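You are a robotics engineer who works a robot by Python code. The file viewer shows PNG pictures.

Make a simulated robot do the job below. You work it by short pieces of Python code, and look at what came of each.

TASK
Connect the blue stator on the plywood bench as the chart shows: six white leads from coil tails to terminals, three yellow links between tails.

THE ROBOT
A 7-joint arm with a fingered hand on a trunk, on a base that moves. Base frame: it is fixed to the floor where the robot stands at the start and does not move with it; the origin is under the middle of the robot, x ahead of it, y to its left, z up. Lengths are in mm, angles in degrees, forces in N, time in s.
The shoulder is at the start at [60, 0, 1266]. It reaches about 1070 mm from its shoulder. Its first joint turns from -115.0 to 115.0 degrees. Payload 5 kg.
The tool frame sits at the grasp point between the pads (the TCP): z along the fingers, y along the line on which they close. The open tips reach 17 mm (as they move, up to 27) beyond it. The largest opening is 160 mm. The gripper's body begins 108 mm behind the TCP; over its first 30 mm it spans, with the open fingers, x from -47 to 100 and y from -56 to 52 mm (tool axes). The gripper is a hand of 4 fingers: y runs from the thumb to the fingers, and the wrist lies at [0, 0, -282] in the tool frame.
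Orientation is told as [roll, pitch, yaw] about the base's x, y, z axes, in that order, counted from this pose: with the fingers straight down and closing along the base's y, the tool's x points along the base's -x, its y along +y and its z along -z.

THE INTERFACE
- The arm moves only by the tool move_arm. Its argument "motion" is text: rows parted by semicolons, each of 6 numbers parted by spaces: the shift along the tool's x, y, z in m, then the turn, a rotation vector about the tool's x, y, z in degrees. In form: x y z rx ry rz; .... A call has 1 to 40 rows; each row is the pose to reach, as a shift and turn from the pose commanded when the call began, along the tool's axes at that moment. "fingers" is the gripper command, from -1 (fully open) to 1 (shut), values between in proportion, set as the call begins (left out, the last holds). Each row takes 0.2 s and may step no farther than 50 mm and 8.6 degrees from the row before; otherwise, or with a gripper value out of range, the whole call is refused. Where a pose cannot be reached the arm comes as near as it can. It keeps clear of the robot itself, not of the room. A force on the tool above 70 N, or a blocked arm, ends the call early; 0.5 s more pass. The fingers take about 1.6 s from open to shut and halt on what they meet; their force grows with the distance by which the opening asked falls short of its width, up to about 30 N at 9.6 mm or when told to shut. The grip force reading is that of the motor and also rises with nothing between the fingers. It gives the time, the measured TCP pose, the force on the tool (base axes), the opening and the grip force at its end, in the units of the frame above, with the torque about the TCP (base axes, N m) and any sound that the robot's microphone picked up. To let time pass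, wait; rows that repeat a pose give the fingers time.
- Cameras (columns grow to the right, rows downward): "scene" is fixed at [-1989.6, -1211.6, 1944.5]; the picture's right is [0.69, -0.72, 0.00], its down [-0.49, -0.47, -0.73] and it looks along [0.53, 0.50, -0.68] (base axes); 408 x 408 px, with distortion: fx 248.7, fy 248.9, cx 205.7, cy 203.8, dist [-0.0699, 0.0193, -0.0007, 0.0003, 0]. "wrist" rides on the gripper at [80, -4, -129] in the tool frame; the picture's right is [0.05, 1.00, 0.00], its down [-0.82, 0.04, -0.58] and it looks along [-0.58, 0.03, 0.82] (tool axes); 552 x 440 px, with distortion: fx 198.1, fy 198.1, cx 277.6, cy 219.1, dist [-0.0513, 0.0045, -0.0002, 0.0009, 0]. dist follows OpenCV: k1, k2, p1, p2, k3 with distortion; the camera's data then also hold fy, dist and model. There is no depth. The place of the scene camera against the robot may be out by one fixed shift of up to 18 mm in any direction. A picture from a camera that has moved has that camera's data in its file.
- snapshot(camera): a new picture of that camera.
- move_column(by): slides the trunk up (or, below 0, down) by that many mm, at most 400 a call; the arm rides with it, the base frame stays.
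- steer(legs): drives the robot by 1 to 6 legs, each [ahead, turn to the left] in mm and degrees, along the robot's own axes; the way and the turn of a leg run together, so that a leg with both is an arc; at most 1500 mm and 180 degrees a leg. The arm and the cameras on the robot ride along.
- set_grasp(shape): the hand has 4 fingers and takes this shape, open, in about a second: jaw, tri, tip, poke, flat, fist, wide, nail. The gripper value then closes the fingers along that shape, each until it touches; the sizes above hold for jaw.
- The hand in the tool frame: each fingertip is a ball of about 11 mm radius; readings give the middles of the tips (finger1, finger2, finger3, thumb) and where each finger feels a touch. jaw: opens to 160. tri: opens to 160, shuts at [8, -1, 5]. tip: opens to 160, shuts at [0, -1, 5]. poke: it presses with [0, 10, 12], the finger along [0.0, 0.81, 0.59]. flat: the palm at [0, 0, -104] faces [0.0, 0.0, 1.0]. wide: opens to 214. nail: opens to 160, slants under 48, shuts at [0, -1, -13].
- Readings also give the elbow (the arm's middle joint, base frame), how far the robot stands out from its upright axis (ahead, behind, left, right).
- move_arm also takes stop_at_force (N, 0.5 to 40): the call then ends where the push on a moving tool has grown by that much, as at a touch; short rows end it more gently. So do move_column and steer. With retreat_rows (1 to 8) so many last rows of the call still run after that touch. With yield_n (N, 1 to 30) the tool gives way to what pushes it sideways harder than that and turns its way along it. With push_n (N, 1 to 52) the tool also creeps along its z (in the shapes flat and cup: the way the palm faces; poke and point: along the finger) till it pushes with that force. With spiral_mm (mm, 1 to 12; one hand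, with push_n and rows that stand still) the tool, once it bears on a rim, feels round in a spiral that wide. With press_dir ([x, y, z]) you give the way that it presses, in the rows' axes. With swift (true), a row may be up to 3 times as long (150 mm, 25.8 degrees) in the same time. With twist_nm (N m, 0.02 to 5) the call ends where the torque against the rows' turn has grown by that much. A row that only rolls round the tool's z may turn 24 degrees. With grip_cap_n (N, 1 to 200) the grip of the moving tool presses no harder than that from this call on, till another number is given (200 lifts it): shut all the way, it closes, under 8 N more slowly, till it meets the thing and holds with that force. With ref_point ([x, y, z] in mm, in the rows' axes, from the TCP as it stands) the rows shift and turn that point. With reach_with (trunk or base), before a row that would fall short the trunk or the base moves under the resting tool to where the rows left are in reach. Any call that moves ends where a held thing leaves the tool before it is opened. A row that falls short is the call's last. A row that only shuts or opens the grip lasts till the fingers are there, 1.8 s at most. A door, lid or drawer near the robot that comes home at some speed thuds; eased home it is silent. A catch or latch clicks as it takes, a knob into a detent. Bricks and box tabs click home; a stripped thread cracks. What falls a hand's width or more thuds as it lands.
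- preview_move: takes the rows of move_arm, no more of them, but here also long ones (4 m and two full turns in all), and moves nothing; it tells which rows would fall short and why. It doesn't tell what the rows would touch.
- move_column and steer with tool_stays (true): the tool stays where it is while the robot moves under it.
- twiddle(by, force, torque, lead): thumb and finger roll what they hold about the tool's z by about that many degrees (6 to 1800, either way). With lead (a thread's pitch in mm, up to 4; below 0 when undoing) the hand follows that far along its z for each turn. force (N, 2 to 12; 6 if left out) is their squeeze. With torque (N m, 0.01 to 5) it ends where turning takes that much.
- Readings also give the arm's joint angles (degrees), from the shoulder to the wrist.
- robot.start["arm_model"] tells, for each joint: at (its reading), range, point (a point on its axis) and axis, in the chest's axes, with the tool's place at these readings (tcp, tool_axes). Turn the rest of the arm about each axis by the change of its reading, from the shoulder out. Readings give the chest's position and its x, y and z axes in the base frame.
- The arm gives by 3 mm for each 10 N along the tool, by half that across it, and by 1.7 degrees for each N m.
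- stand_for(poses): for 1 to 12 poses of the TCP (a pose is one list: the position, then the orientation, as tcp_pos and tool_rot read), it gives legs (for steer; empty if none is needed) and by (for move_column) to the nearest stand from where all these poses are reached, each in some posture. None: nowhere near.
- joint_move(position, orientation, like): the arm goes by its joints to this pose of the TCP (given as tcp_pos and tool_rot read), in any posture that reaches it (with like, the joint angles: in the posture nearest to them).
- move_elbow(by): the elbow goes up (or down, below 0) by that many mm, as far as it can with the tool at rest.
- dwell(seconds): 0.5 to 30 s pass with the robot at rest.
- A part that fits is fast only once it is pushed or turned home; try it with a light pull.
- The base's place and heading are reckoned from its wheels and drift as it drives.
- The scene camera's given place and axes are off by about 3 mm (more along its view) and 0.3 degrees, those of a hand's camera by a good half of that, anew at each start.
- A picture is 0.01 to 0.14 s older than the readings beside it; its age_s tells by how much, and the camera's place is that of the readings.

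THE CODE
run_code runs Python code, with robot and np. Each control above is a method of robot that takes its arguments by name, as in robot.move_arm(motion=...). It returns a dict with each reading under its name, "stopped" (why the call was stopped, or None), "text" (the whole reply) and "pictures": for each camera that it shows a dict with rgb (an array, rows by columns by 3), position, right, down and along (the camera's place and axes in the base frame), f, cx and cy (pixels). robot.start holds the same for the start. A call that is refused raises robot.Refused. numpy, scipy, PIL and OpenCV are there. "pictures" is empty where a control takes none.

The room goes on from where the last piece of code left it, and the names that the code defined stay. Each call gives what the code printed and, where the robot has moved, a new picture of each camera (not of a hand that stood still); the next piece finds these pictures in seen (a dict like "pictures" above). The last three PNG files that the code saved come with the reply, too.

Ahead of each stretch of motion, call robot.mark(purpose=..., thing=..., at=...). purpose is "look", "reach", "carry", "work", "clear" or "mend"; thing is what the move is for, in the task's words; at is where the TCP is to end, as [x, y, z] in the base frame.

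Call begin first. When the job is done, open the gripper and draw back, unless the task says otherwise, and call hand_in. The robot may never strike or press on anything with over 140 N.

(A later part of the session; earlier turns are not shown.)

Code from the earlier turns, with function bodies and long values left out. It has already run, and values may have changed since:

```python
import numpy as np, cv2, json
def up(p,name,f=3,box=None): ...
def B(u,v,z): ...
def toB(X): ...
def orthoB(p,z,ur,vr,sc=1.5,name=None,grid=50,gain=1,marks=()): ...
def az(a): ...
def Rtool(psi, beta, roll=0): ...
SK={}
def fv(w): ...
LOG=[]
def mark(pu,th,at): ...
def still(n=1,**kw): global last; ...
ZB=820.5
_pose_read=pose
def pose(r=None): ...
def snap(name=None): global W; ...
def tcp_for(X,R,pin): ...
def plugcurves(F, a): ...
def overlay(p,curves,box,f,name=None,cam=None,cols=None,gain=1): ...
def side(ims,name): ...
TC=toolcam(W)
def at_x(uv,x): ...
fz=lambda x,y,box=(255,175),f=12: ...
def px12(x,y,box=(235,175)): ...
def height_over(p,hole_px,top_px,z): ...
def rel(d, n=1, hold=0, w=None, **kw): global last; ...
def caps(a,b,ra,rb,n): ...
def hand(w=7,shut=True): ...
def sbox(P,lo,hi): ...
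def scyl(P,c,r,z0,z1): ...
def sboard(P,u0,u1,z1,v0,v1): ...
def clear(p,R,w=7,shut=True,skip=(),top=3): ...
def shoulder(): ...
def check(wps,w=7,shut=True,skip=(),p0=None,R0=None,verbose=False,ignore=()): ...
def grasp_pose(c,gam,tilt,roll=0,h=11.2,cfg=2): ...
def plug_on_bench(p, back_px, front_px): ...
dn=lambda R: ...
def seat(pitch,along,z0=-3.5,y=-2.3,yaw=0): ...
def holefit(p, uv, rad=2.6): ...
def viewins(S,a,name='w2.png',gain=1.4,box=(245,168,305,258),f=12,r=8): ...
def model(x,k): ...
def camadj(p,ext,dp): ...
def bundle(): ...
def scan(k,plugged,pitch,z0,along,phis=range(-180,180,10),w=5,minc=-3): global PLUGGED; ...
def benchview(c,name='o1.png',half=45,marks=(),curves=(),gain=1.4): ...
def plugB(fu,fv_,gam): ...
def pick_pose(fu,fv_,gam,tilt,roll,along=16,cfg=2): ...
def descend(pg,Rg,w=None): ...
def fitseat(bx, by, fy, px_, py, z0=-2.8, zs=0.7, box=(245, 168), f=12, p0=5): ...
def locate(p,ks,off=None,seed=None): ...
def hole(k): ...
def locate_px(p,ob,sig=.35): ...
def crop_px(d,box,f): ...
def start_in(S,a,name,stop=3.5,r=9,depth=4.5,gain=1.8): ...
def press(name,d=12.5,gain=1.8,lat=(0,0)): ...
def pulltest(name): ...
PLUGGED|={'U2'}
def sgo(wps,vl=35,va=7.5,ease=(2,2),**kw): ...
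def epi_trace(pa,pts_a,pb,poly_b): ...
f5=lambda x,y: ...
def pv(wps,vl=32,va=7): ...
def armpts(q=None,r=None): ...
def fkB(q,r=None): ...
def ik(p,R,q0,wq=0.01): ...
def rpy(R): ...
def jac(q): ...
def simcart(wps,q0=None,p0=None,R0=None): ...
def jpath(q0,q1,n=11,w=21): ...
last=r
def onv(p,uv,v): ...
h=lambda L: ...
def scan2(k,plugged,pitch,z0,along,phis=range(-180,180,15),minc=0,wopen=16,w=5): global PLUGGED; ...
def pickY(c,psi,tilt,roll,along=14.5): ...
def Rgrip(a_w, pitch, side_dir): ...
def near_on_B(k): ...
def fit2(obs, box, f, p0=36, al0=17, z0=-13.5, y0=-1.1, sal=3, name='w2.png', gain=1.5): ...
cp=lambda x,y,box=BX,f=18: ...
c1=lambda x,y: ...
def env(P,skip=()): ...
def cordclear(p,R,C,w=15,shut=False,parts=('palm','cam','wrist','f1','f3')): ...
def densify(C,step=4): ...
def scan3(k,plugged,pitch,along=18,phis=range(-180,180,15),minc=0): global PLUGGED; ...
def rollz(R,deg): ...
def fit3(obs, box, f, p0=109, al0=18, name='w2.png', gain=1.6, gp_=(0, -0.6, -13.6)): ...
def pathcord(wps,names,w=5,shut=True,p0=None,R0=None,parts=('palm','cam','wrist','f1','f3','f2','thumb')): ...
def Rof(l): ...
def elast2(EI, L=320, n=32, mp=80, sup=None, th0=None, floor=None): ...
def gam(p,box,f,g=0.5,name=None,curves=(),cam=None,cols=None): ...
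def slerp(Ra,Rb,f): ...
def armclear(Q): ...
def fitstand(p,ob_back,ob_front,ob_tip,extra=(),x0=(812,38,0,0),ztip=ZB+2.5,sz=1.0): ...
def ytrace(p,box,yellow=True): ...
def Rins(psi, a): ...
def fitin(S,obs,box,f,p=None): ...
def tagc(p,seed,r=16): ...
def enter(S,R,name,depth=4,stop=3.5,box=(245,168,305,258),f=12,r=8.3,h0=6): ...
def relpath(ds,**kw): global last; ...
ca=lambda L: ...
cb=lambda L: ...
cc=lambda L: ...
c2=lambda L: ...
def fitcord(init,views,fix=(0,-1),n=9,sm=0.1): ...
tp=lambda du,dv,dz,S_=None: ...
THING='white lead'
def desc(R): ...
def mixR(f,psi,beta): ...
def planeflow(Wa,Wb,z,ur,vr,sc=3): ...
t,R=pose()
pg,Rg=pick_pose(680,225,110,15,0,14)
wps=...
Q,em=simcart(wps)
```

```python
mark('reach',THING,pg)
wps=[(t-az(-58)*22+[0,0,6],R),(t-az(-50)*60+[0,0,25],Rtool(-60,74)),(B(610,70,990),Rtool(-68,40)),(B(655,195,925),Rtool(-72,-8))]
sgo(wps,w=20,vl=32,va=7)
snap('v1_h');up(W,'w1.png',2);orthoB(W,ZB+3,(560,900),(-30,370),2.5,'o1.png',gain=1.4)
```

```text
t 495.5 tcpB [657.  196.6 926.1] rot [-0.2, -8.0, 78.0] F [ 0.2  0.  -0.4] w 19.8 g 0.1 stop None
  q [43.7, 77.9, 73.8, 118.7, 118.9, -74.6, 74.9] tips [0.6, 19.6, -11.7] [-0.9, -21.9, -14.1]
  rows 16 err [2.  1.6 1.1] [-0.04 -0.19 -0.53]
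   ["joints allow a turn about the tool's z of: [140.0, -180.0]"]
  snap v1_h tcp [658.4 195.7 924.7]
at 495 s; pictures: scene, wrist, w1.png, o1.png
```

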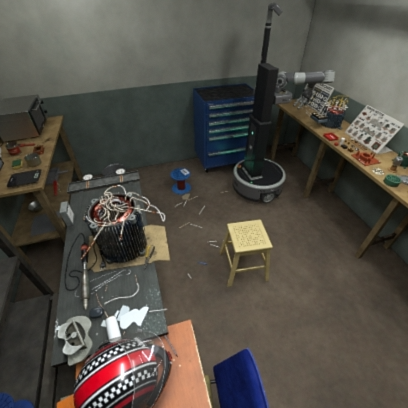

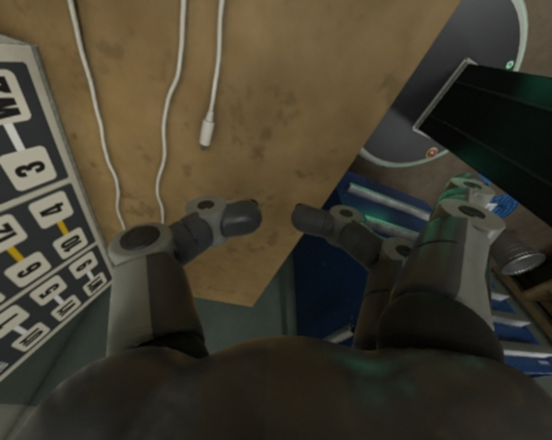

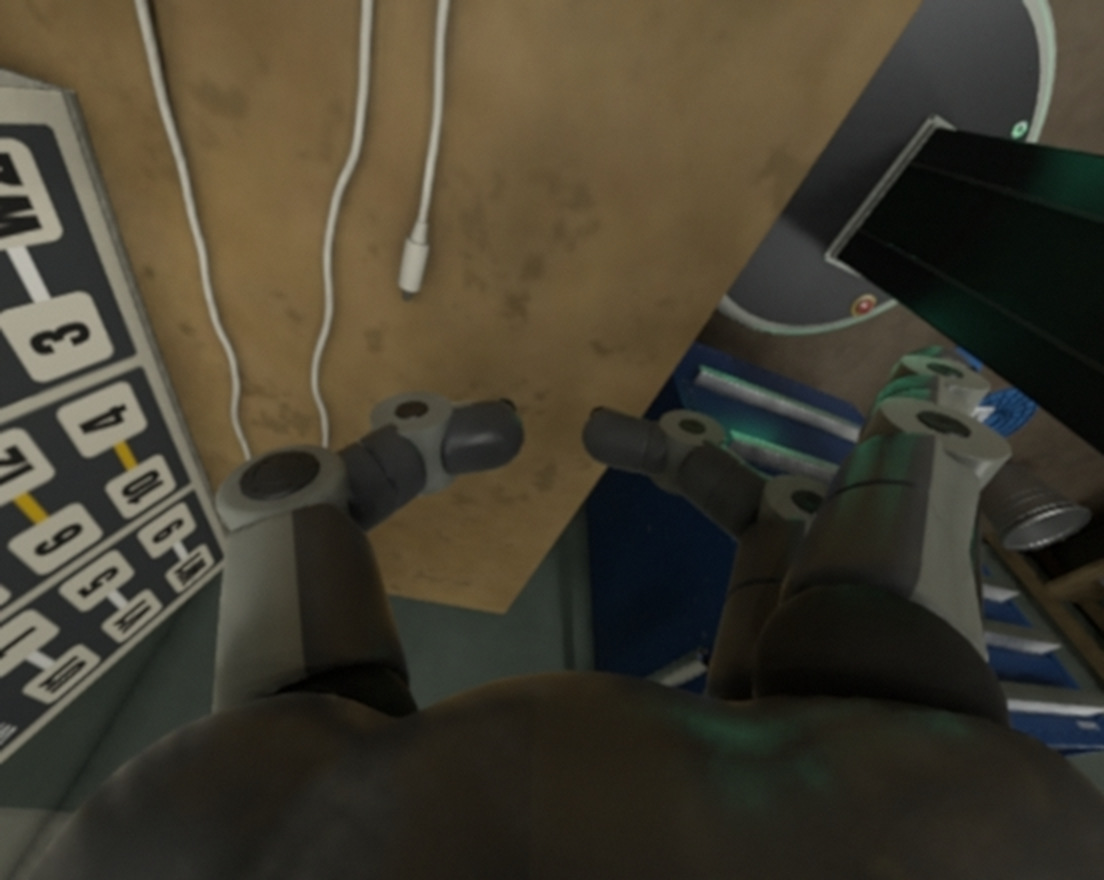

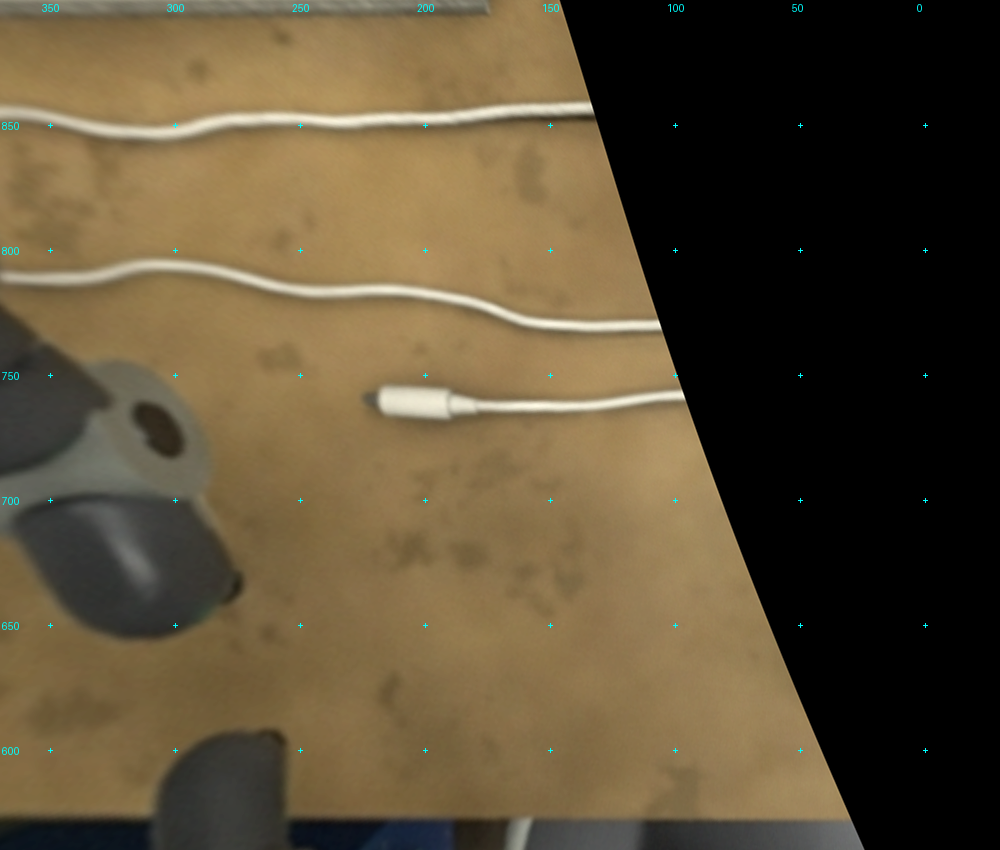

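```python
for r in LOG:
    p=toB(r['tcp_pos'])
    if p[2]<830 and r['width']<9:
        Rr=_pose_read(r)[1];print(r['time'],p.round(0),'roll',np.degrees(np.arcsin(Rr[2,1])).round(1),'tilt',np.degrees(np.arcsin(-Rr[2,0])).round(1),r['width'],r['grip_force'],r.get('touch'),r['fingertips'][0])
benchview((750,205),curves=plugB(739.3,215.5,87),half=45)
```

```text
22.9 [ 582. -250.  819.] roll 3.4 tilt 0.1 5.2 4.7 [[30.8, 108.5, 6.2], [0.0, 3.7, -8.9], [-30.2, 110.4, 6.0], [-0.1, -8.7, -7.6]] [29.8, 109.0, -2.6]
57.8 [582. 151. 823.] roll -1.4 tilt 35.1 5.6 4.5 [None, [3.1, 5.6, -6.4], None, [4.9, -8.2, -4.8]] [30.0, 122.5, -13.0]
58.7 [582. 151. 824.] roll -1.3 tilt 35.1 3.0 19.5 [None, [-1.0, 3.8, -3.3], None, [-0.2, -8.1, -4.3]] [30.3, 101.3, 1.7]
87.0 [616. 114. 824.] roll 8.7 tilt 19.7 4.3 7.9 [[33.4, 100.3, 8.3], [-1.4, 4.0, -2.5], None, [0.0, -7.4, -3.9]] [29.9, 102.4, 0.0]
126.8 [622. 202. 825.] roll -1.3 tilt 23.8 2.9 7.1 [[35.6, 99.1, -14.0], [-0.9, 2.9, -2.9], None, [-1.4, -8.2, -2.8]] [29.7, 113.9, -5.5]
161.4 [646. 124. 824.] roll 7.7 tilt 20.0 5.1 6.7 [[33.0, 106.8, 7.6], [-2.4, 4.3, -2.2], None, [-1.8, -7.3, -2.9]] [29.9, 107.3, -1.5]
206.3 [615. 179. 821.] roll -0.1 tilt 20.3 5.9 7.6 [None, [-2.0, 3.6, -6.2], None, [-1.7, -6.8, -6.5]] [29.4, 95.3, 3.9]
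236.6 [ 636. -238.  822.] roll 7.9 tilt 18.5 5.4 6.7 [[33.4, 110.0, 3.0], [-4.1, 4.3, -4.2], None, [-0.2, -7.4, -5.5]] [29.7, 111.9, -5.3]
240.8 [ 536. -231.  824.] roll -2.2 tilt 18.2 3.0 3.1 [None, [0.5, 3.7, -3.1], None, [0.6, -6.6, -1.2]] [29.8, 104.1, -0.1]
247.8 [ 538. -241.  784.] roll 9.9 tilt -8.9 8.4 20.1 [None, [-1.6, 5.7, -11.6], None, [0.4, -5.9, -14.2]] [29.7, 123.2, -12.8]
304.9 [674. 195. 824.] roll 8.3 tilt 19.6 4.8 7.3 [None, [-1.7, 4.9, -2.6], None, [-2.2, -7.0, -4.3]] [29.4, 108.4, -2.4]
319.9 [718. 140. 826.] roll 8.2 tilt 19.5 1.4 6.7 [[33.5, 101.9, 8.8], [1.5, 3.5, -2.5], None, [0.2, -8.0, -1.2]] [30.0, 103.3, 0.4]
417.7 [751. 267. 825.] roll 9.7 tilt 14.7 2.5 7.0 [None, [-0.6, 3.9, -1.3], None, [-3.3, -8.5, -2.0]] [30.2, 103.2, 1.0]
477.2 [699.  62. 822.] roll 9.7 tilt 14.4 4.8 7.2 [[33.4, 98.6, 10.7], [-0.3, 3.6, -4.1], None, [-1.9, -9.2, -2.3]] [30.4, 99.8, 1.5]
at 495 s; pictures: o1.png
```

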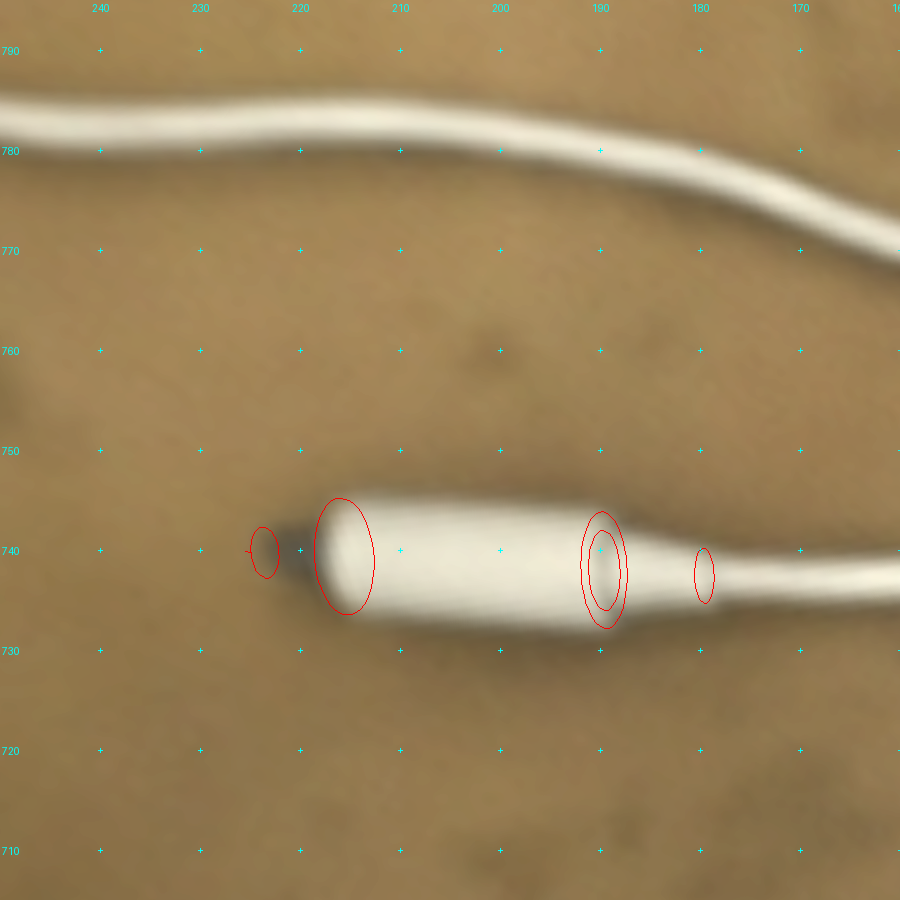

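```python
pg,Rg=pick_pose(739.3,214.5,87,13,7,14)
pg=pg+B(-1.0,0,0)
print(toB(pg),clear(pg,Rg,19,False,top=3))
mark('reach',THING,pg)
sgo([(pg+B(-8,0,60),slerp(pose()[1],Rg,.8)),(pg+[0,0,22],Rg)],w=19,vl=28,va=6)
snap('v1_h2');benchview((745,205),curves=plugB(739.3,214.5,87),half=40)
```

```text
[735.76008754 201.28967762 822.58886817] [(1.3, 'thumb', 'bench'), (66.5, 'cam', 'stator'), (81.7, 'thumb', 'chart')]
t 497.2 tcpB [733.2 201.5 844.7] rot [7.4, -12.7, 56.1] F [-0.4  0.8 -0.2] w 19.7 g 0.0 stop None
  q [38.1, 88.1, 68.6, 98.0, 122.5, -71.6, 78.0] tips [0.6, 19.6, -11.7] [-0.4, -21.9, -14.2]
  rows 7 err [-2.5  0.2  0.1] [-0.05  0.29  0.26]
   ["joints allow a turn about the tool's z of: [130.0, -140.0]"]
  snap v1_h2 tcp [733.7 201.3 845. ]
at 497 s; pictures: scene, wrist, o1.png
```

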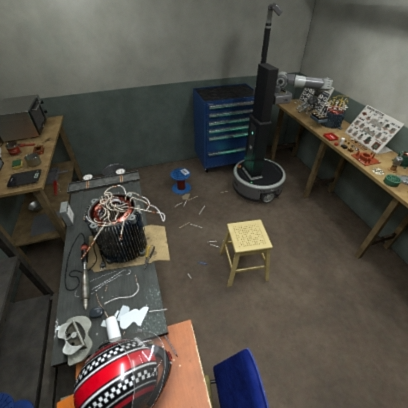

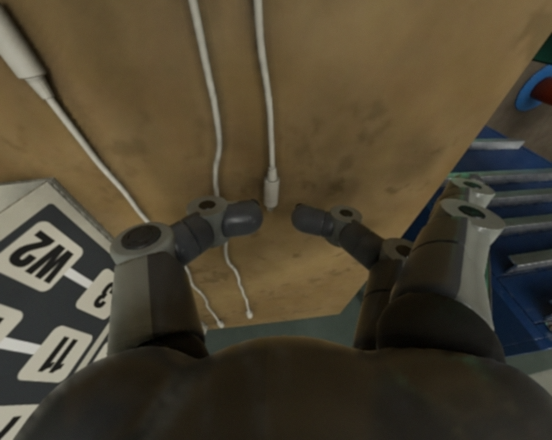

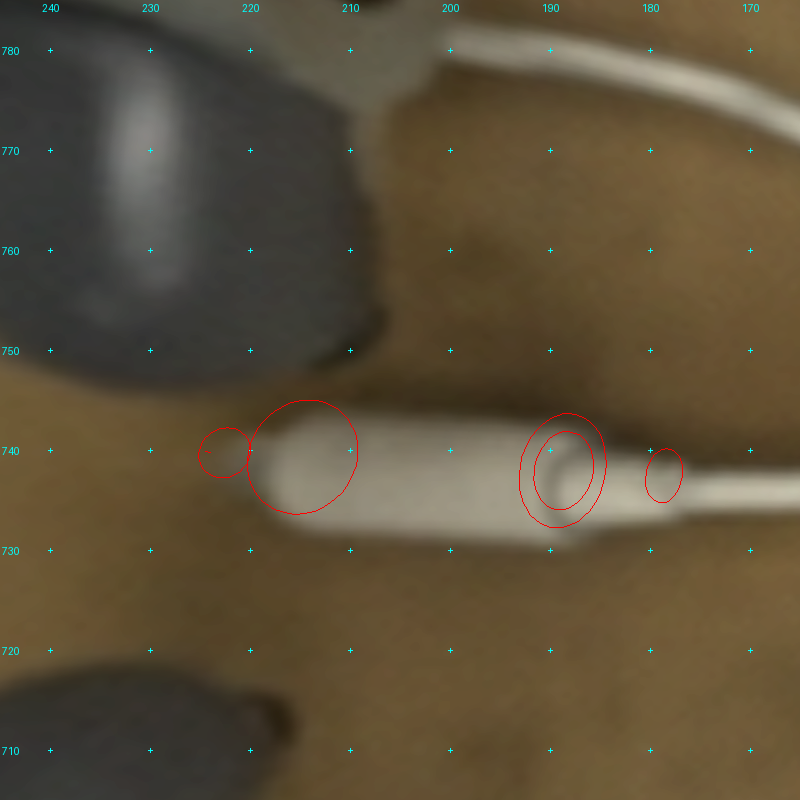

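```python
pg,Rg=pick_pose(738.0,213.0,87,13,7,14);pg=pg+B(-1.0,0,0)
descend(pg,Rg,w=19)
snap('v1_d');overlay(W,[],(195,160,315,260),8,'w2.png',gain=1.6)
```

```text
["joints allow a turn about the tool's z of: [130.0, -140.0]"]
t 499.5 tcpB [733.3 199.6 822.8] rot [7.0, -13.2, 55.6] F [-1.1  0.7  1.2] w 19.8 g 0.0 stop stopped in row 5: the force on the tool changed by as much as was asked; the commanded pose now lies on the row's line, as far along as the tool got
  q [38.1, 89.8, 66.9, 97.2, 120.1, -69.0, 77.0] tips [0.6, 19.6, -11.7] [-0.4, -21.9, -14.2]
  rows 5 err [-1.2 -0.2  6.2] [ 0.15 -0.31 -0.33]
   ["joints allow a turn about the tool's z of: [130.0, -140.0]", "stopped in row 5: the force on the tool changed by as much as was asked; the commanded pose now lies on the row's line, as far along as the tool got"]
  expected z 822.6 torque [-0.07, -0.02, 0.02] [[30.6, 123.7, -13.1], [0.6, 19.6, -11.7], [-29.6, 122.6, -12.8], [-0.4, -21.9, -14.2]]
  snap v1_d tcp [734.5 199.3 822.2]
at 500 s; pictures: scene, wrist, w2.png
```

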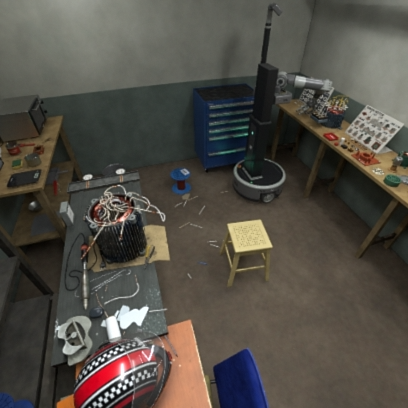

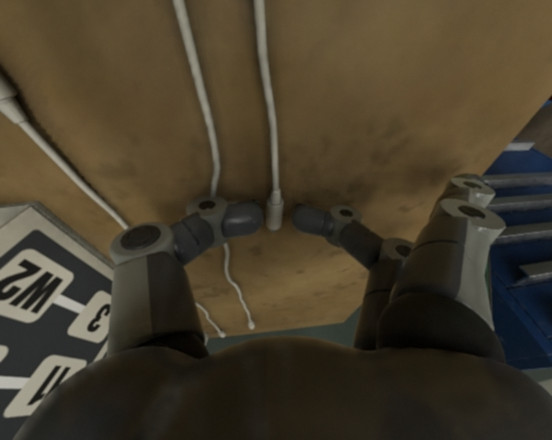

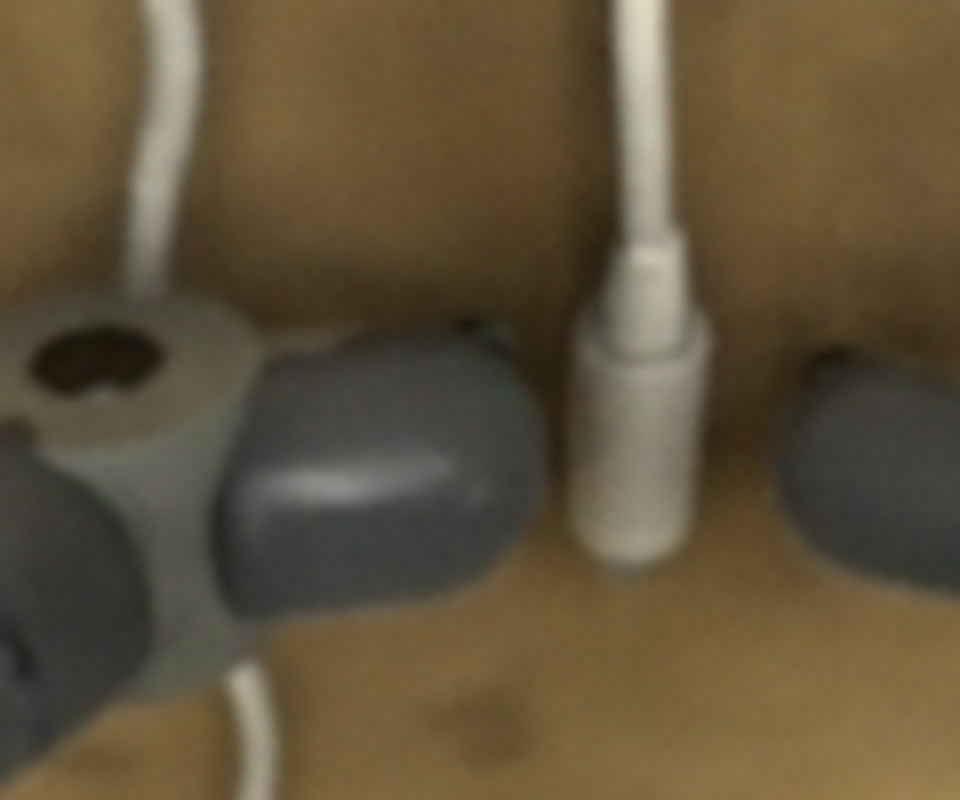

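```python
still(3,fingers=1,push_n=4,press_dir=dn(Rg),grip_cap_n=7)
tc=last.get('touch')
if 1<last['width']<9 and tc and tc[1] and tc[3]:
    mark('carry',THING,SK['U1']+[0,0,20])
    rel(B(-4,0,40),5,fingers=1,grip_cap_n=14)
snap('v1_l');overlay(W,[],(245,168,305,258),12,'w2.png',gain=1.5)
```

```text
t 501.8 tcpB [732.7 198.3 824. ] rot [7.4, -13.2, 56.0] F [0.6 0.5 4.7] w 3.0 g 6.6 stop None
  q [38.0, 89.8, 66.9, 96.8, 120.9, -69.6, 76.3] tips [0.0, 10.6, -11.5] [-0.3, -15.5, -14.5]
   ['touch: [[32.1, 102.5, 8.9], [-5.2, 3.8, -3.4], -, [-3.1, -6.2, -4.1]]']
t 503.2 tcpB [729.7 198.2 861.4] rot [7.1, -13.2, 56.3] F [ 0.  -0.9  0.9] w 2.3 g 14.1 stop None
  q [39.4, 85.7, 69.0, 100.4, 123.7, -70.8, 78.0] tips [0.0, 10.6, -11.5] [-0.7, -15.8, -12.8]
   ['touch: [-, [-4.5, 4.4, -1.5], -, [-4.3, -7.1, -2.0]]']
  snap v1_l tcp [728.8 198.8 862.3]
at 503 s; pictures: scene, wrist, w2.png
```

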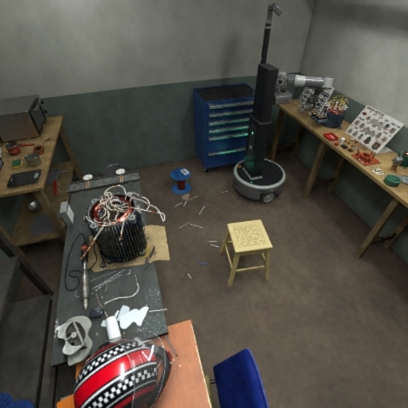

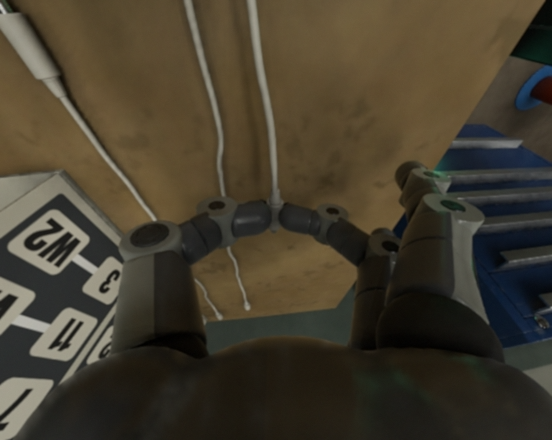

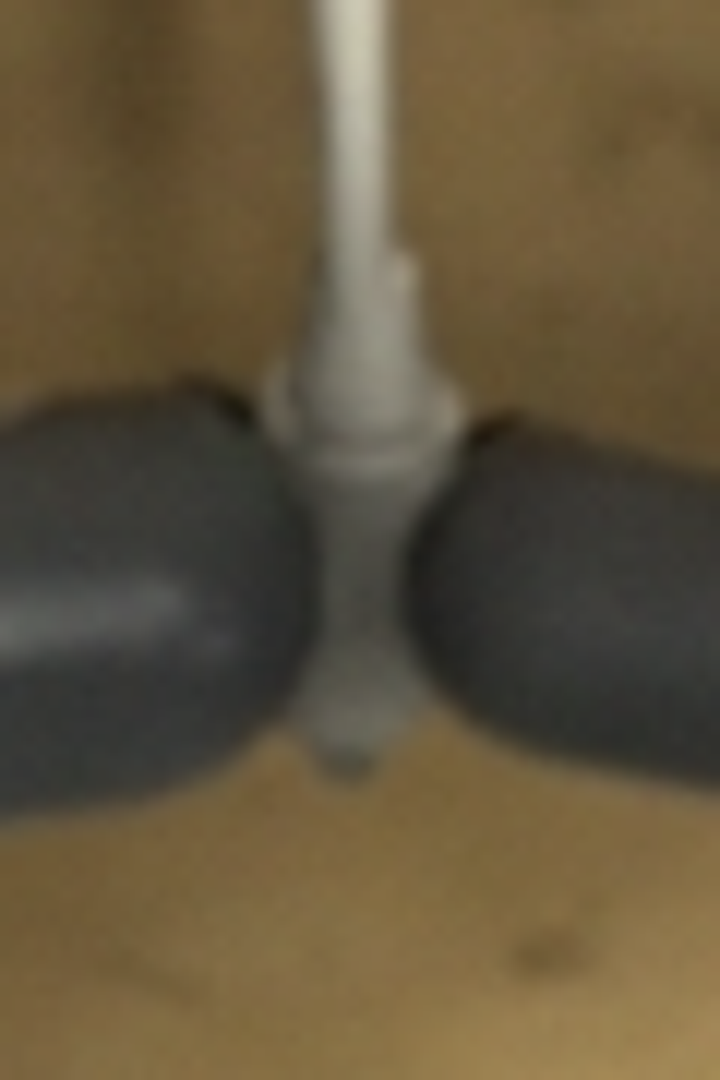

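```python
F_,a_,PIN=fitseat(364,472,750,347,785,z0=-1.0)
overlay(W,plugcurves(F_,a_),(245,168,305,258),12,'w2.png',cam=TC,gain=1.8)
scan2('U1',PLUGGED,10,-1.1,16.5,phis=range(-120,10,10))
scan2('5',PLUGGED,10,-1.1,16.5)
scan3('U1',PLUGGED,110,19,phis=range(90,200,5));scan3('5',PLUGGED,110,19,phis=range(90,200,5));scan3('W2',PLUGGED,110,19,phis=range(90,200,5));scan3('1',PLUGGED|{'3'},110,19,phis=range(0,360,10))
```

```text
seat pitch,along,z0,y,yaw [13.  18.  -1.  -2.4  0.2] res [ 0.   0.1 -0.4 -0.   0.3]
U1 pitch 10 -100:8 -90:8 -80:8 -70:8 -60:8 -50:8 -40:8
5 pitch 10 
U1 pitch 110 135:2 140:8 145:6 150:4 155:0
5 pitch 110 95:1 100:4 105:6 110:8 115:8 120:8 125:8 130:8 135:8 140:8 145:8 150:8 155:8 160:8 165:8 170:7 175:5 180:2
W2 pitch 110 
1 pitch 110 220:4 230:8 240:8 250:8 260:8 270:8 280:8 290:7 300:2
at 503 s; pictures: w2.png
```

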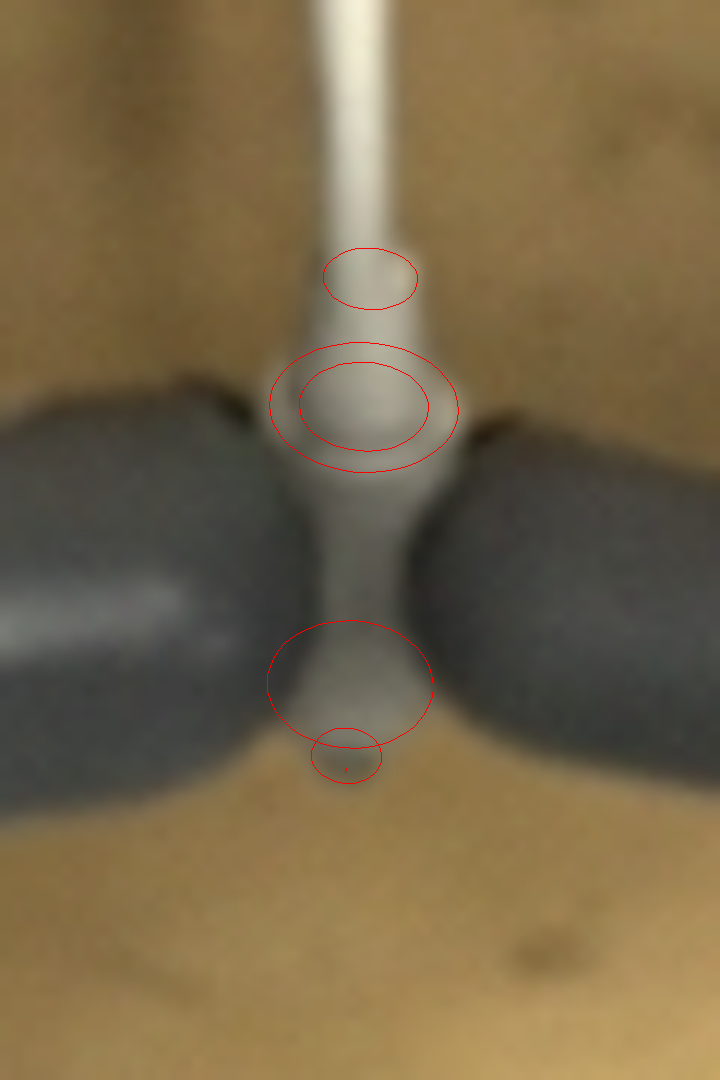

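```python
def scanG(k,plugged,pitch,psis,along=19,wopen=15,top=2):
    global PLUGGED
    old=PLUGGED;PLUGGED=set(plugged)-{k};F,a=seat(pitch,along,-13.3,-1.1)
    for ph in psis:
        R=Rtool(ph,90-pitch);p=SK[k]-R@F
        c=sorted(clear(p,R,8,True,top=3)+clear(p+[0,0,12],R,8,True,top=3))[:top];c2=clear(p,R,wopen,False,top=top)
        print(k,pitch,ph,c,c2,int(np.linalg.norm(p-282*R[:,2]-shoulder())))
    PLUGGED=old
for pit in (110,125): scanG('W2',PLUGGED,pit,range(120,200,10))
```

```text
W2 110 120 [(-28.3, 'f3', 'coil'), (-28.3, 'f3', 'coil')] [(-20.7, 'f3', 'coil'), (-12.0, 'f3', 'tags')] 422
W2 110 130 [(-20.8, 'f3', 'stator'), (-12.0, 'f3', 'tags')] [(-12.0, 'f3', 'tags'), (-6.7, 'f3', 'stator')] 409
W2 110 140 [(-15.5, 'f3', 'stator'), (-8.8, 'f3', 'stator')] [(-9.8, 'thumb', 'plugV1'), (-1.4, 'f3', 'tags')] 398
W2 110 150 [(-4.5, 'thumb', 'plugV1'), (2.4, 'f3', 'stator')] [(-5.5, 'thumb', 'plugV1'), (3.2, 'thumb', 'plugU2')] 391
W2 110 160 [(-2.8, 'thumb', 'plugU2'), (-0.9, 'thumb', 'plugU2')] [(-2.9, 'thumb', 'plugU2'), (3.4, 'thumb', 'plugV1')] 386
W2 110 170 [(-9.7, 'thumb', 'plugU2'), (-7.8, 'thumb', 'plugU2')] [(-9.0, 'thumb', 'plugU2'), (7.6, 'f2', 'board')] 384
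W2 110 180 [(-14.7, 'thumb', 'plugU2'), (-13.7, 'thumb', 'plugU2')] [(-14.7, 'thumb', 'plugU2'), (7.6, 'f2', 'board')] 386
W2 110 190 [(-13.8, 'thumb', 'plugU2'), (-11.9, 'thumb', 'plugU2')] [(-12.7, 'thumb', 'plugU2'), (5.1, 'thumb', 'plugV2')] 392
W2 125 120 [(-28.5, 'f3', 'coil'), (-28.5, 'f3', 'coil')] [(-16.1, 'f3', 'coil'), (-10.2, 'f3', 'tags')] 398
W2 125 130 [(-11.9, 'f3', 'stator'), (-10.7, 'f3', 'coil')] [(-2.6, 'thumb', 'plugV1'), (-0.6, 'f3', 'tags')] 375
W2 125 140 [(-11.9, 'f3', 'stator'), (-8.0, 'thumb', 'plugV1')] [(-10.4, 'thumb', 'plugV1'), (7.4, 'f3', 'stator')] 355
W2 125 150 [(-9.7, 'thumb', 'plugV1'), (-0.4, 'thumb', 'plugV1')] [(-11.5, 'thumb', 'plugV1'), (4.3, 'thumb', 'plugU2')] 341
W2 125 160 [(-3.5, 'thumb', 'plugV1'), (-1.3, 'thumb', 'plugU2')] [(-2.6, 'thumb', 'plugV1'), (-1.9, 'thumb', 'plugU2')] 332
W2 125 170 [(-8.1, 'thumb', 'plugU2'), (-6.2, 'thumb', 'plugU2')] [(-7.9, 'thumb', 'plugU2'), (6.4, 'thumb', 'plugV1')] 329
W2 125 180 [(-15.0, 'thumb', 'plugU2'), (-13.1, 'thumb', 'plugU2')] [(-14.0, 'thumb', 'plugU2'), (7.7, 'f2', 'board')] 333
W2 125 190 [(-15.4, 'thumb', 'plugU2'), (-13.5, 'thumb', 'plugU2')] [(-13.8, 'thumb', 'plugU2'), (3.2, 'thumb', 'plugV2')] 344
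at 503 s; pictures: none, as the robot has not moved
```

```python
def best_for(k,plugged,kind,pitches,along,psis=range(0,360,10),wopen=15):
    global PLUGGED
    old=PLUGGED;PLUGGED=set(plugged)-{k}
    for pitch in pitches:
        F,a=seat(pitch,along,-13.3,-1.1) if kind=='pad' else seat(pitch,along,-1.1,-2.4);o=[]
        for ph in psis:
            R=Rtool(ph,90-pitch);p=SK[k]-R@F;w=8 if kind=='pad' else 3
            c=min(clear(p,R,w,True,top=1)+clear(p+[0,0,12],R,w,True,top=1)+clear(p,R,wopen,False,top=1))
            o.append((c[0],ph,c[1],c[2],int(np.linalg.norm(p-282*R[:,2]-shoulder()))))
        print(kind,pitch,sorted(o,reverse=True)[:4])
    PLUGGED=old
best_for('W2',PLUGGED,'nail',[10,20],16)
best_for('W2',PLUGGED,'pad',[10,25,40,55,70,90,110,130,150,165],19)
```

```text
nail 10 [(-3.1, 290, 'f3', 'box', 476), (-4.9, 280, 'thumb', 'stator', 517), (-8.1, 300, 'f3', 'board', 436), (-12.0, 270, 'thumb', 'stator', 557)]
nail 20 [(-1.3, 290, 'f3', 'box', 451), (-5.5, 300, 'f3', 'board', 411), (-5.5, 280, 'thumb', 'stator', 493), (-12.4, 270, 'thumb', 'stator', 533)]
pad 10 [(-7.7, 290, 'thumb', 'stator', 476), (-13.9, 280, 'thumb', 'stator', 515), (-15.2, 300, 'f3', 'board', 438), (-16.6, 270, 'thumb', 'stator', 554)]
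pad 25 [(-8.1, 290, 'thumb', 'stator', 443), (-10.9, 300, 'f3', 'board', 406), (-14.3, 280, 'thumb', 'stator', 482), (-14.9, 270, 'thumb', 'stator', 520)]
pad 40 [(-6.4, 300, 'f3', 'board', 391), (-8.9, 290, 'thumb', 'stator', 424), (-13.4, 280, 'thumb', 'stator', 458), (-13.4, 270, 'thumb', 'stator', 492)]
pad 55 [(-3.2, 300, 'thumb', 'stator', 396), (-9.8, 310, 'f3', 'board', 373), (-9.8, 290, 'thumb', 'stator', 420), (-12.2, 280, 'thumb', 'stator', 447)]
pad 70 [(-4.5, 300, 'thumb', 'stator', 420), (-5.3, 310, 'f1', 'plugW1', 407), (-10.4, 210, 'thumb', 'stator', 547), (-10.5, 290, 'thumb', 'stator', 434)]
pad 90 [(-5.1, 160, 'thumb', 'plugU2', 474), (-6.5, 200, 'thumb', 'tags', 474), (-7.5, 340, 'f1', 'board', 474), (-7.5, 330, 'f1', 'board', 474)]
pad 110 [(-2.9, 160, 'thumb', 'plugU2', 386), (-5.5, 150, 'thumb', 'plugV1', 391), (-6.9, 210, 'thumb', 'stator', 411), (-7.0, 200, 'thumb', 'plugU2', 400)]
pad 130 [(-5.4, 210, 'thumb', 'stator', 374), (-6.1, 160, 'thumb', 'plugV1', 318), (-7.7, 170, 'thumb', 'plugU2', 315), (-8.9, 200, 'thumb', 'plugU2', 351)]
pad 150 [(-6.1, 130, 'f3', 'coil', 366), (-6.6, 170, 'thumb', 'plugU2', 293), (-7.4, 140, 'thumb', 'plugV1', 336), (-10.7, 220, 'thumb', 'stator', 410)]
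pad 165 [(-6.7, 140, 'thumb', 'plugV1', 359), (-8.0, 170, 'thumb', 'plugV1', 315), (-8.4, 130, 'f1', 'stator', 391), (-11.1, 200, 'thumb', 'plugU2', 368)]
at 503 s; pictures: none, as the robot has not moved
```

```python
t,R=pose();S=SK['U1'];Rv=Rins(-57,a_)
wps=[(B(705,165,915),slerp(R,Rv,.22)),(B(662,75,980),slerp(R,Rv,.62)),(B(642,-15,998),slerp(R,Rv,.93)),(tcp_for(S+[0,0,28],Rv,PIN),Rv),(tcp_for(S+[0,0,14],Rv,PIN),Rv)]
check(wps,3,True);print(pv(wps))
Q,em=simcart(wps);print(Q[-1].round(),em)
mark('carry',THING,tcp_for(S,Rv,PIN))
sgo(wps,vl=25,va=5.5,fingers=1,grip_cap_n=14)
print(last['fingertips'])
snap('u1_a');side([overlay(W,[],(245,168,305,258),12,gain=1.6),gam(W,(245,168,305,258),12,.45)],'w2.png');up(W,'w1.png',2)
```

```text
n 34 wrist dist 359 550 min at 32 [(30.8, 'f2', 'plugV1', 33), (34.2, 'f2', 'board', 33), (40.3, 'f1', 'bench', 0), (41.0, 'f3', 'box', 33), (55.8, 'thumb', 'plugU2', 33)]
(17, 'every row is in reach')
[  -2.   61.   20.  136.  114. -122.  140.] 0.0024631818268882506
t 507.9 tcpB [640.4 -52.1 980.6] rot [0.1, 76.8, 93.4] F [-0.1  0.6 -0.3] w 2.2 g 13.7 stop None
  q [-2.2, 61.4, 20.1, 134.8, 113.7, -121.4, 139.7] tips [0.0, 10.6, -11.5] [-0.7, -15.8, -12.8]
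  rows 21 err [ 1.   0.1 -2.4] [ 0.2   0.28 -0.2 ]
   ['touch: [-, [-4.6, 4.2, -1.9], -, [-4.4, -7.2, -1.6]]', "joints allow a turn about the tool's z of: [40.0, -330.0]"]
[[30.1, 95.2, 4.1], [0.0, 10.6, -11.5], [-29.6, 94.8, 5.5], [-0.7, -15.8, -12.8]]
  snap u1_a tcp [639.7 -50.6 981.4]
at 508 s; pictures: scene, wrist, w2.png, w1.png
```

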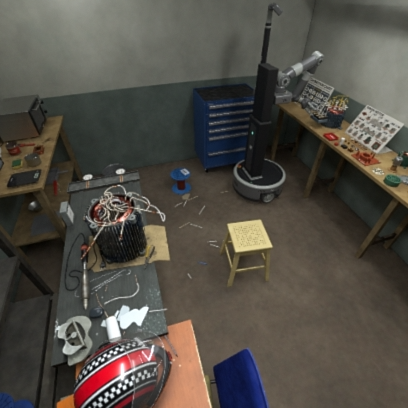

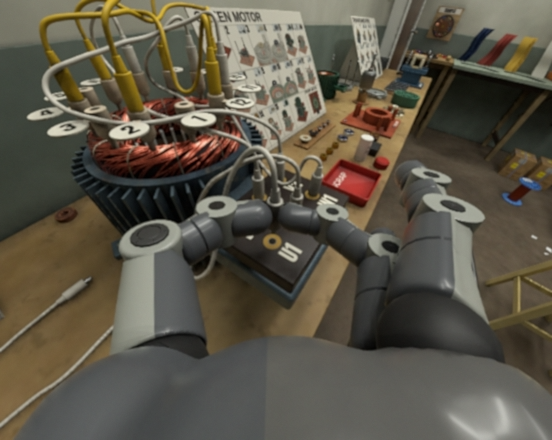

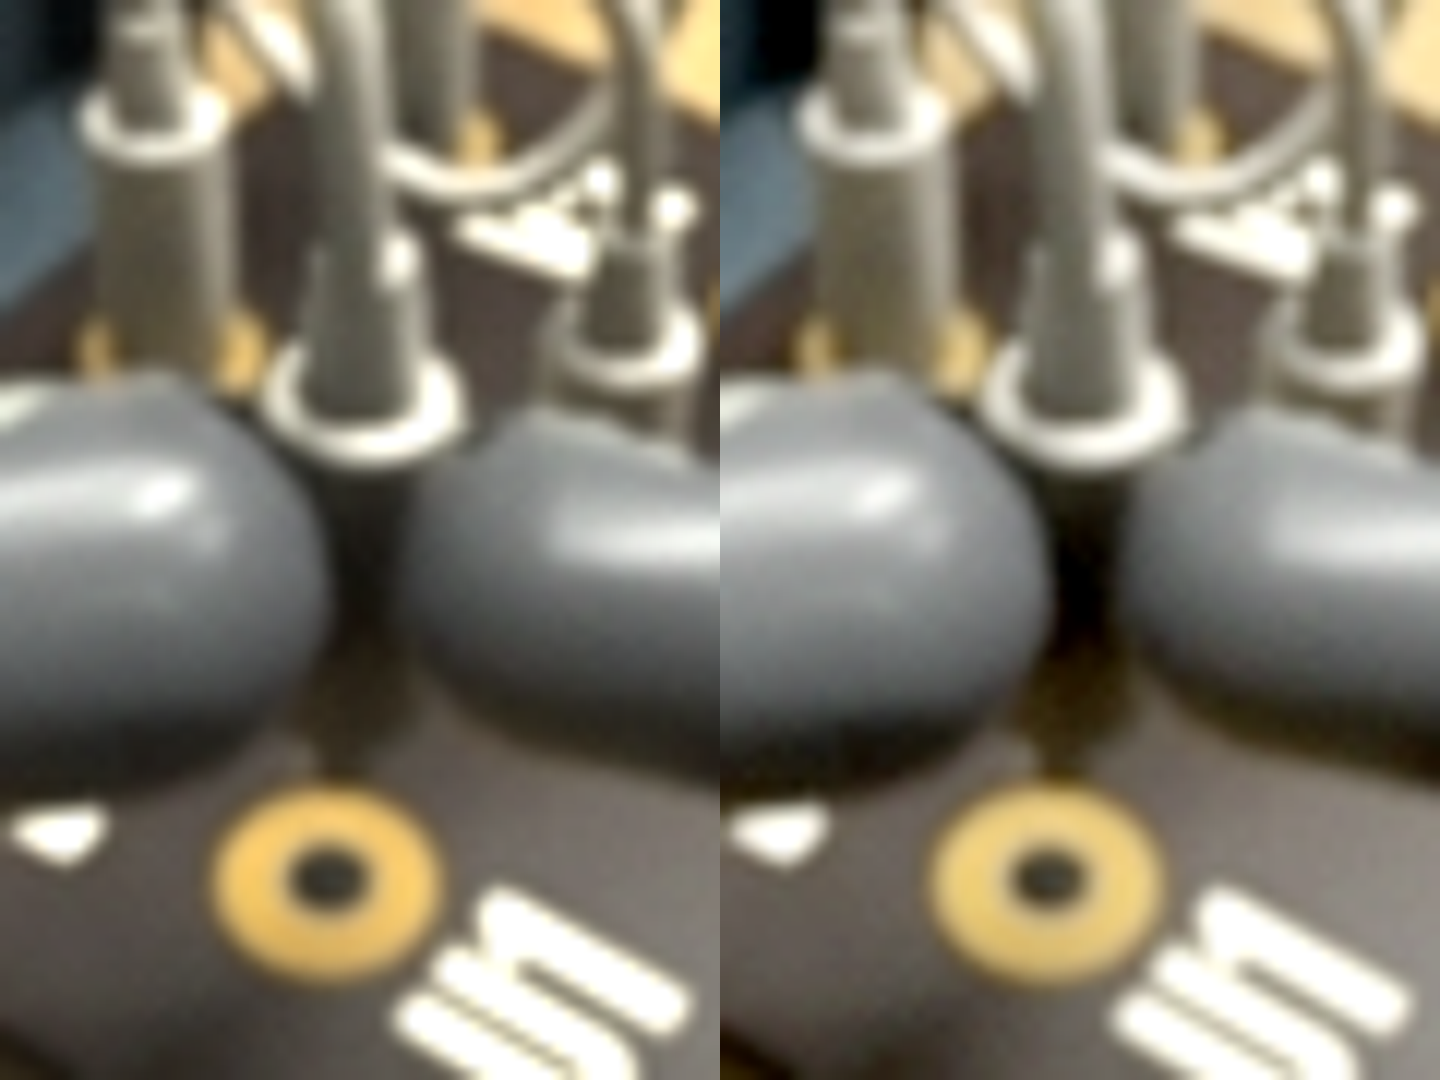

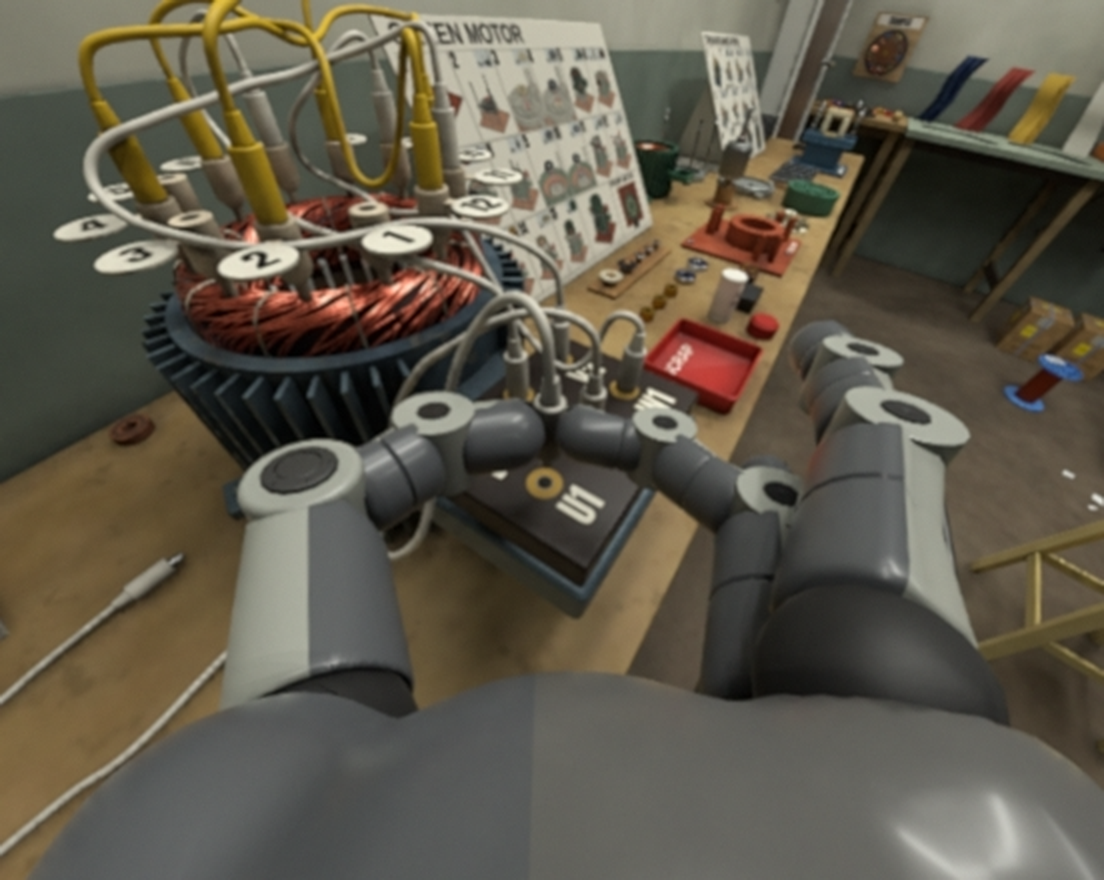

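```python
LOC,ob=locate(W,['U1']);S=hole('U1')
F_,a_,PIN=fitseat(364,468,748,348,783,z0=-1.0)
viewins(S,a_,None)
Rv=Rins(-57,a_)
enter(S,Rv,'u1_b',depth=5.5,stop=4)
```

```text
shift [ 0.7  2.1 -0.9] [ 0.03 -0.02  0.01] res {'U1': [0.0, -0.0]}
seat pitch,along,z0,y,yaw [12.9 17.7 -1.  -2.4  0.4] res [ 0.   0.1 -0.4 -0.   0.3]
hole-pin (bench) [  0.8   0.5 -13.5] tool [-13.2  -0.9   3. ] axis tilt [-0.007  0.001 -1.   ]
t 510.0 tcpB [641.7 -51.2 965. ] rot [-1.5, 77.2, 91.9] F [ 0.3 -0.3 -0.4] w 1.9 g 14.0 stop stopped in row 7: the force on the tool changed by as much as was asked; the commanded pose now lies on the row's line, as far along as the tool got
  q [-3.8, 63.9, 18.6, 132.8, 113.5, -121.0, 140.9] tips [0.0, 10.6, -11.5] [-0.7, -15.8, -12.8]
  rows 7 err [ 1.5 -1.2  2.7] [-0.06  0.03 -0.14]
   ['touch: [-, [-4.4, 3.6, -2.7], -, [-3.1, -7.7, -1.7]]', "joints allow a turn about the tool's z of: [30.0, -330.0]", "stopped in row 7: the force on the tool changed by as much as was asked; the commanded pose now lies on the row's line, as far along as the tool got"]
  snap u1_b tcp [640.1 -50.2 964.3]
hole-pin (bench) [0.2 0.2 3.6] tool [ 3.5 -0.3 -0.9] axis tilt [-0. -0. -1.]
at 510 s; pictures: scene, wrist, w2.png
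```

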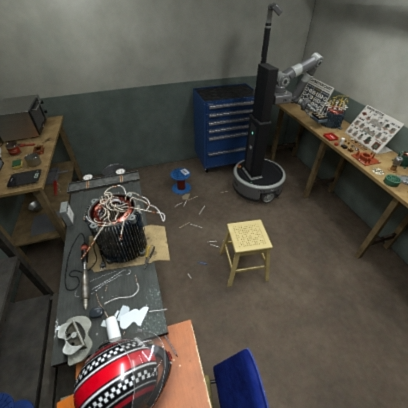

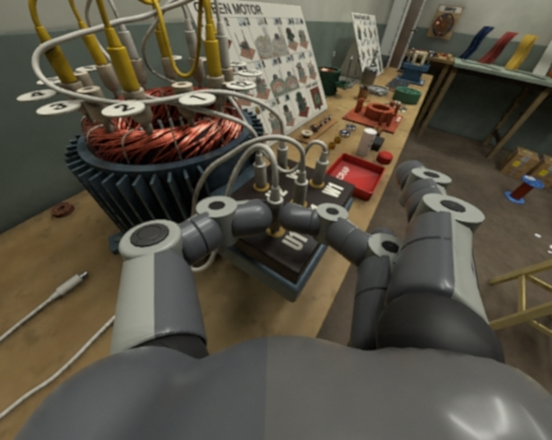

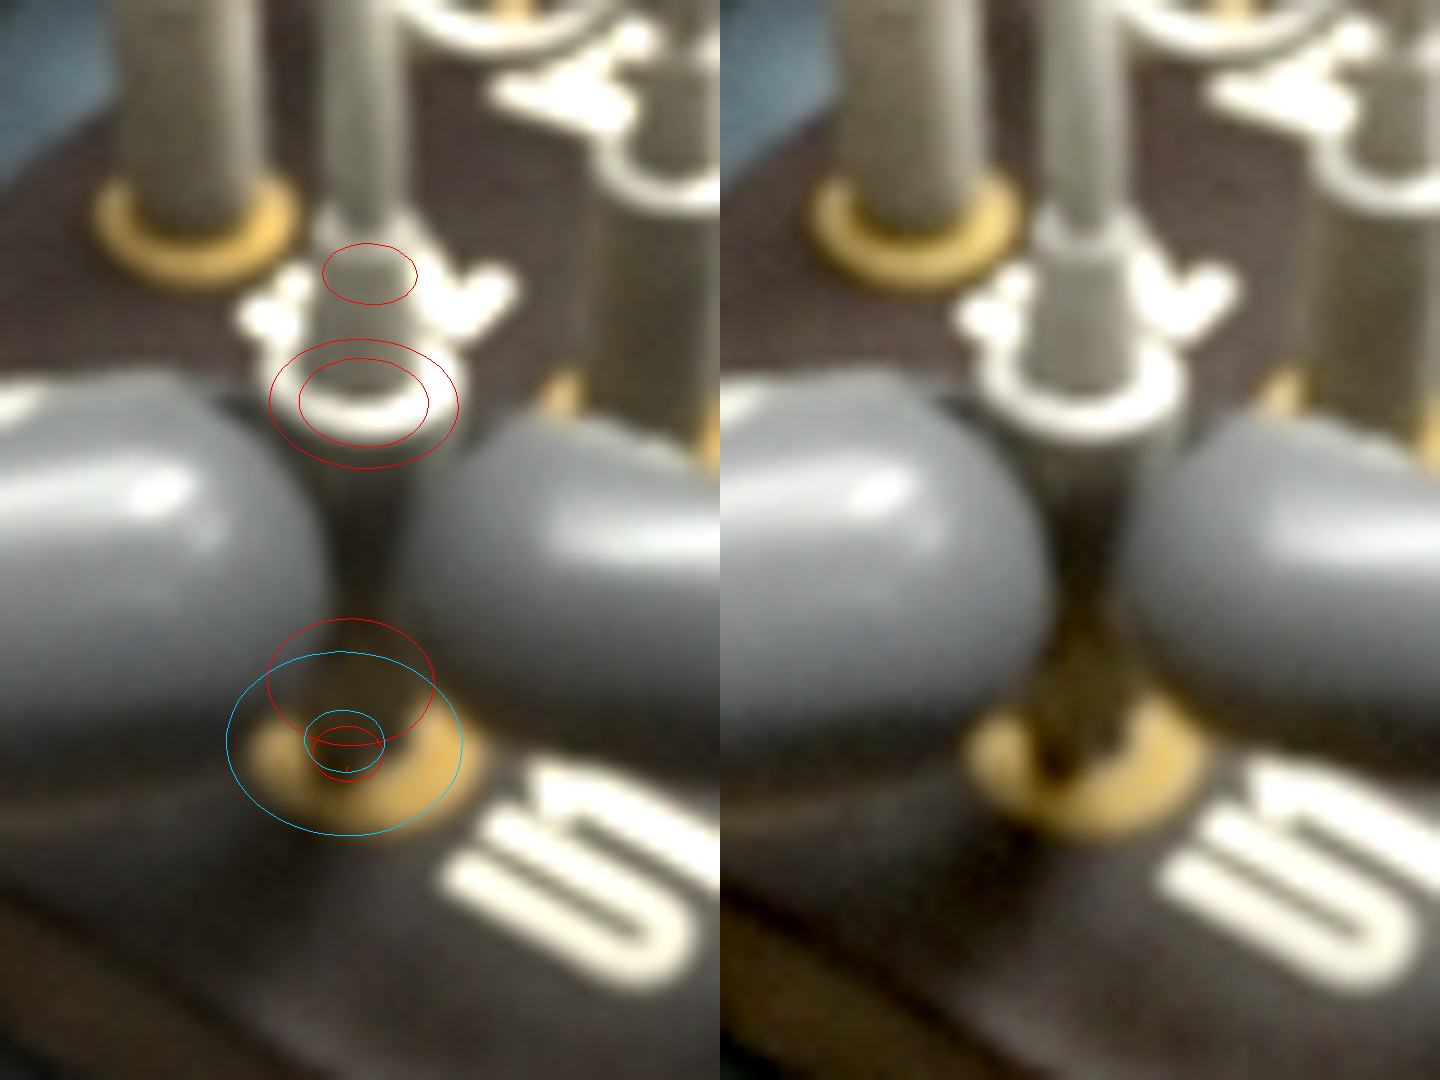

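```python
BXn=(245,168)
L3=locate_px(W,{'U1':cp(364,745,BXn,12),'U2':cp(197,216,BXn,12)})
F_,a_,PIN=fitseat(365,438,np.nan,np.nan,np.nan,z0=-1.0,p0=12)
F_,a_=seat(12.5,15.6,-1.0,-2.4,0.0);PIN=F_+10*a_
S2=L3['U1'];side([viewins(S2,a_,None,r=8.3,gain=2.0),gam(W,(260,215,290,245),30,.6)],'w2.png')
```

```text
shift [-0.4  1.5 -1.1] [ 0.02 -0.   -0.  ] res {'U1': [0.0, -0.1], 'U2': [-0.0, 0.0]}
seat pitch,along,z0,y,yaw [12.  15.5 -1.  -2.5  0. ] res [0. 0.]
hole-pin (bench) [-1.1 -0.6  1.3] tool [ 1.2  1.3 -0.4] axis tilt [ 0.002  0.008 -1.   ]
at 510 s; pictures: w2.png
```

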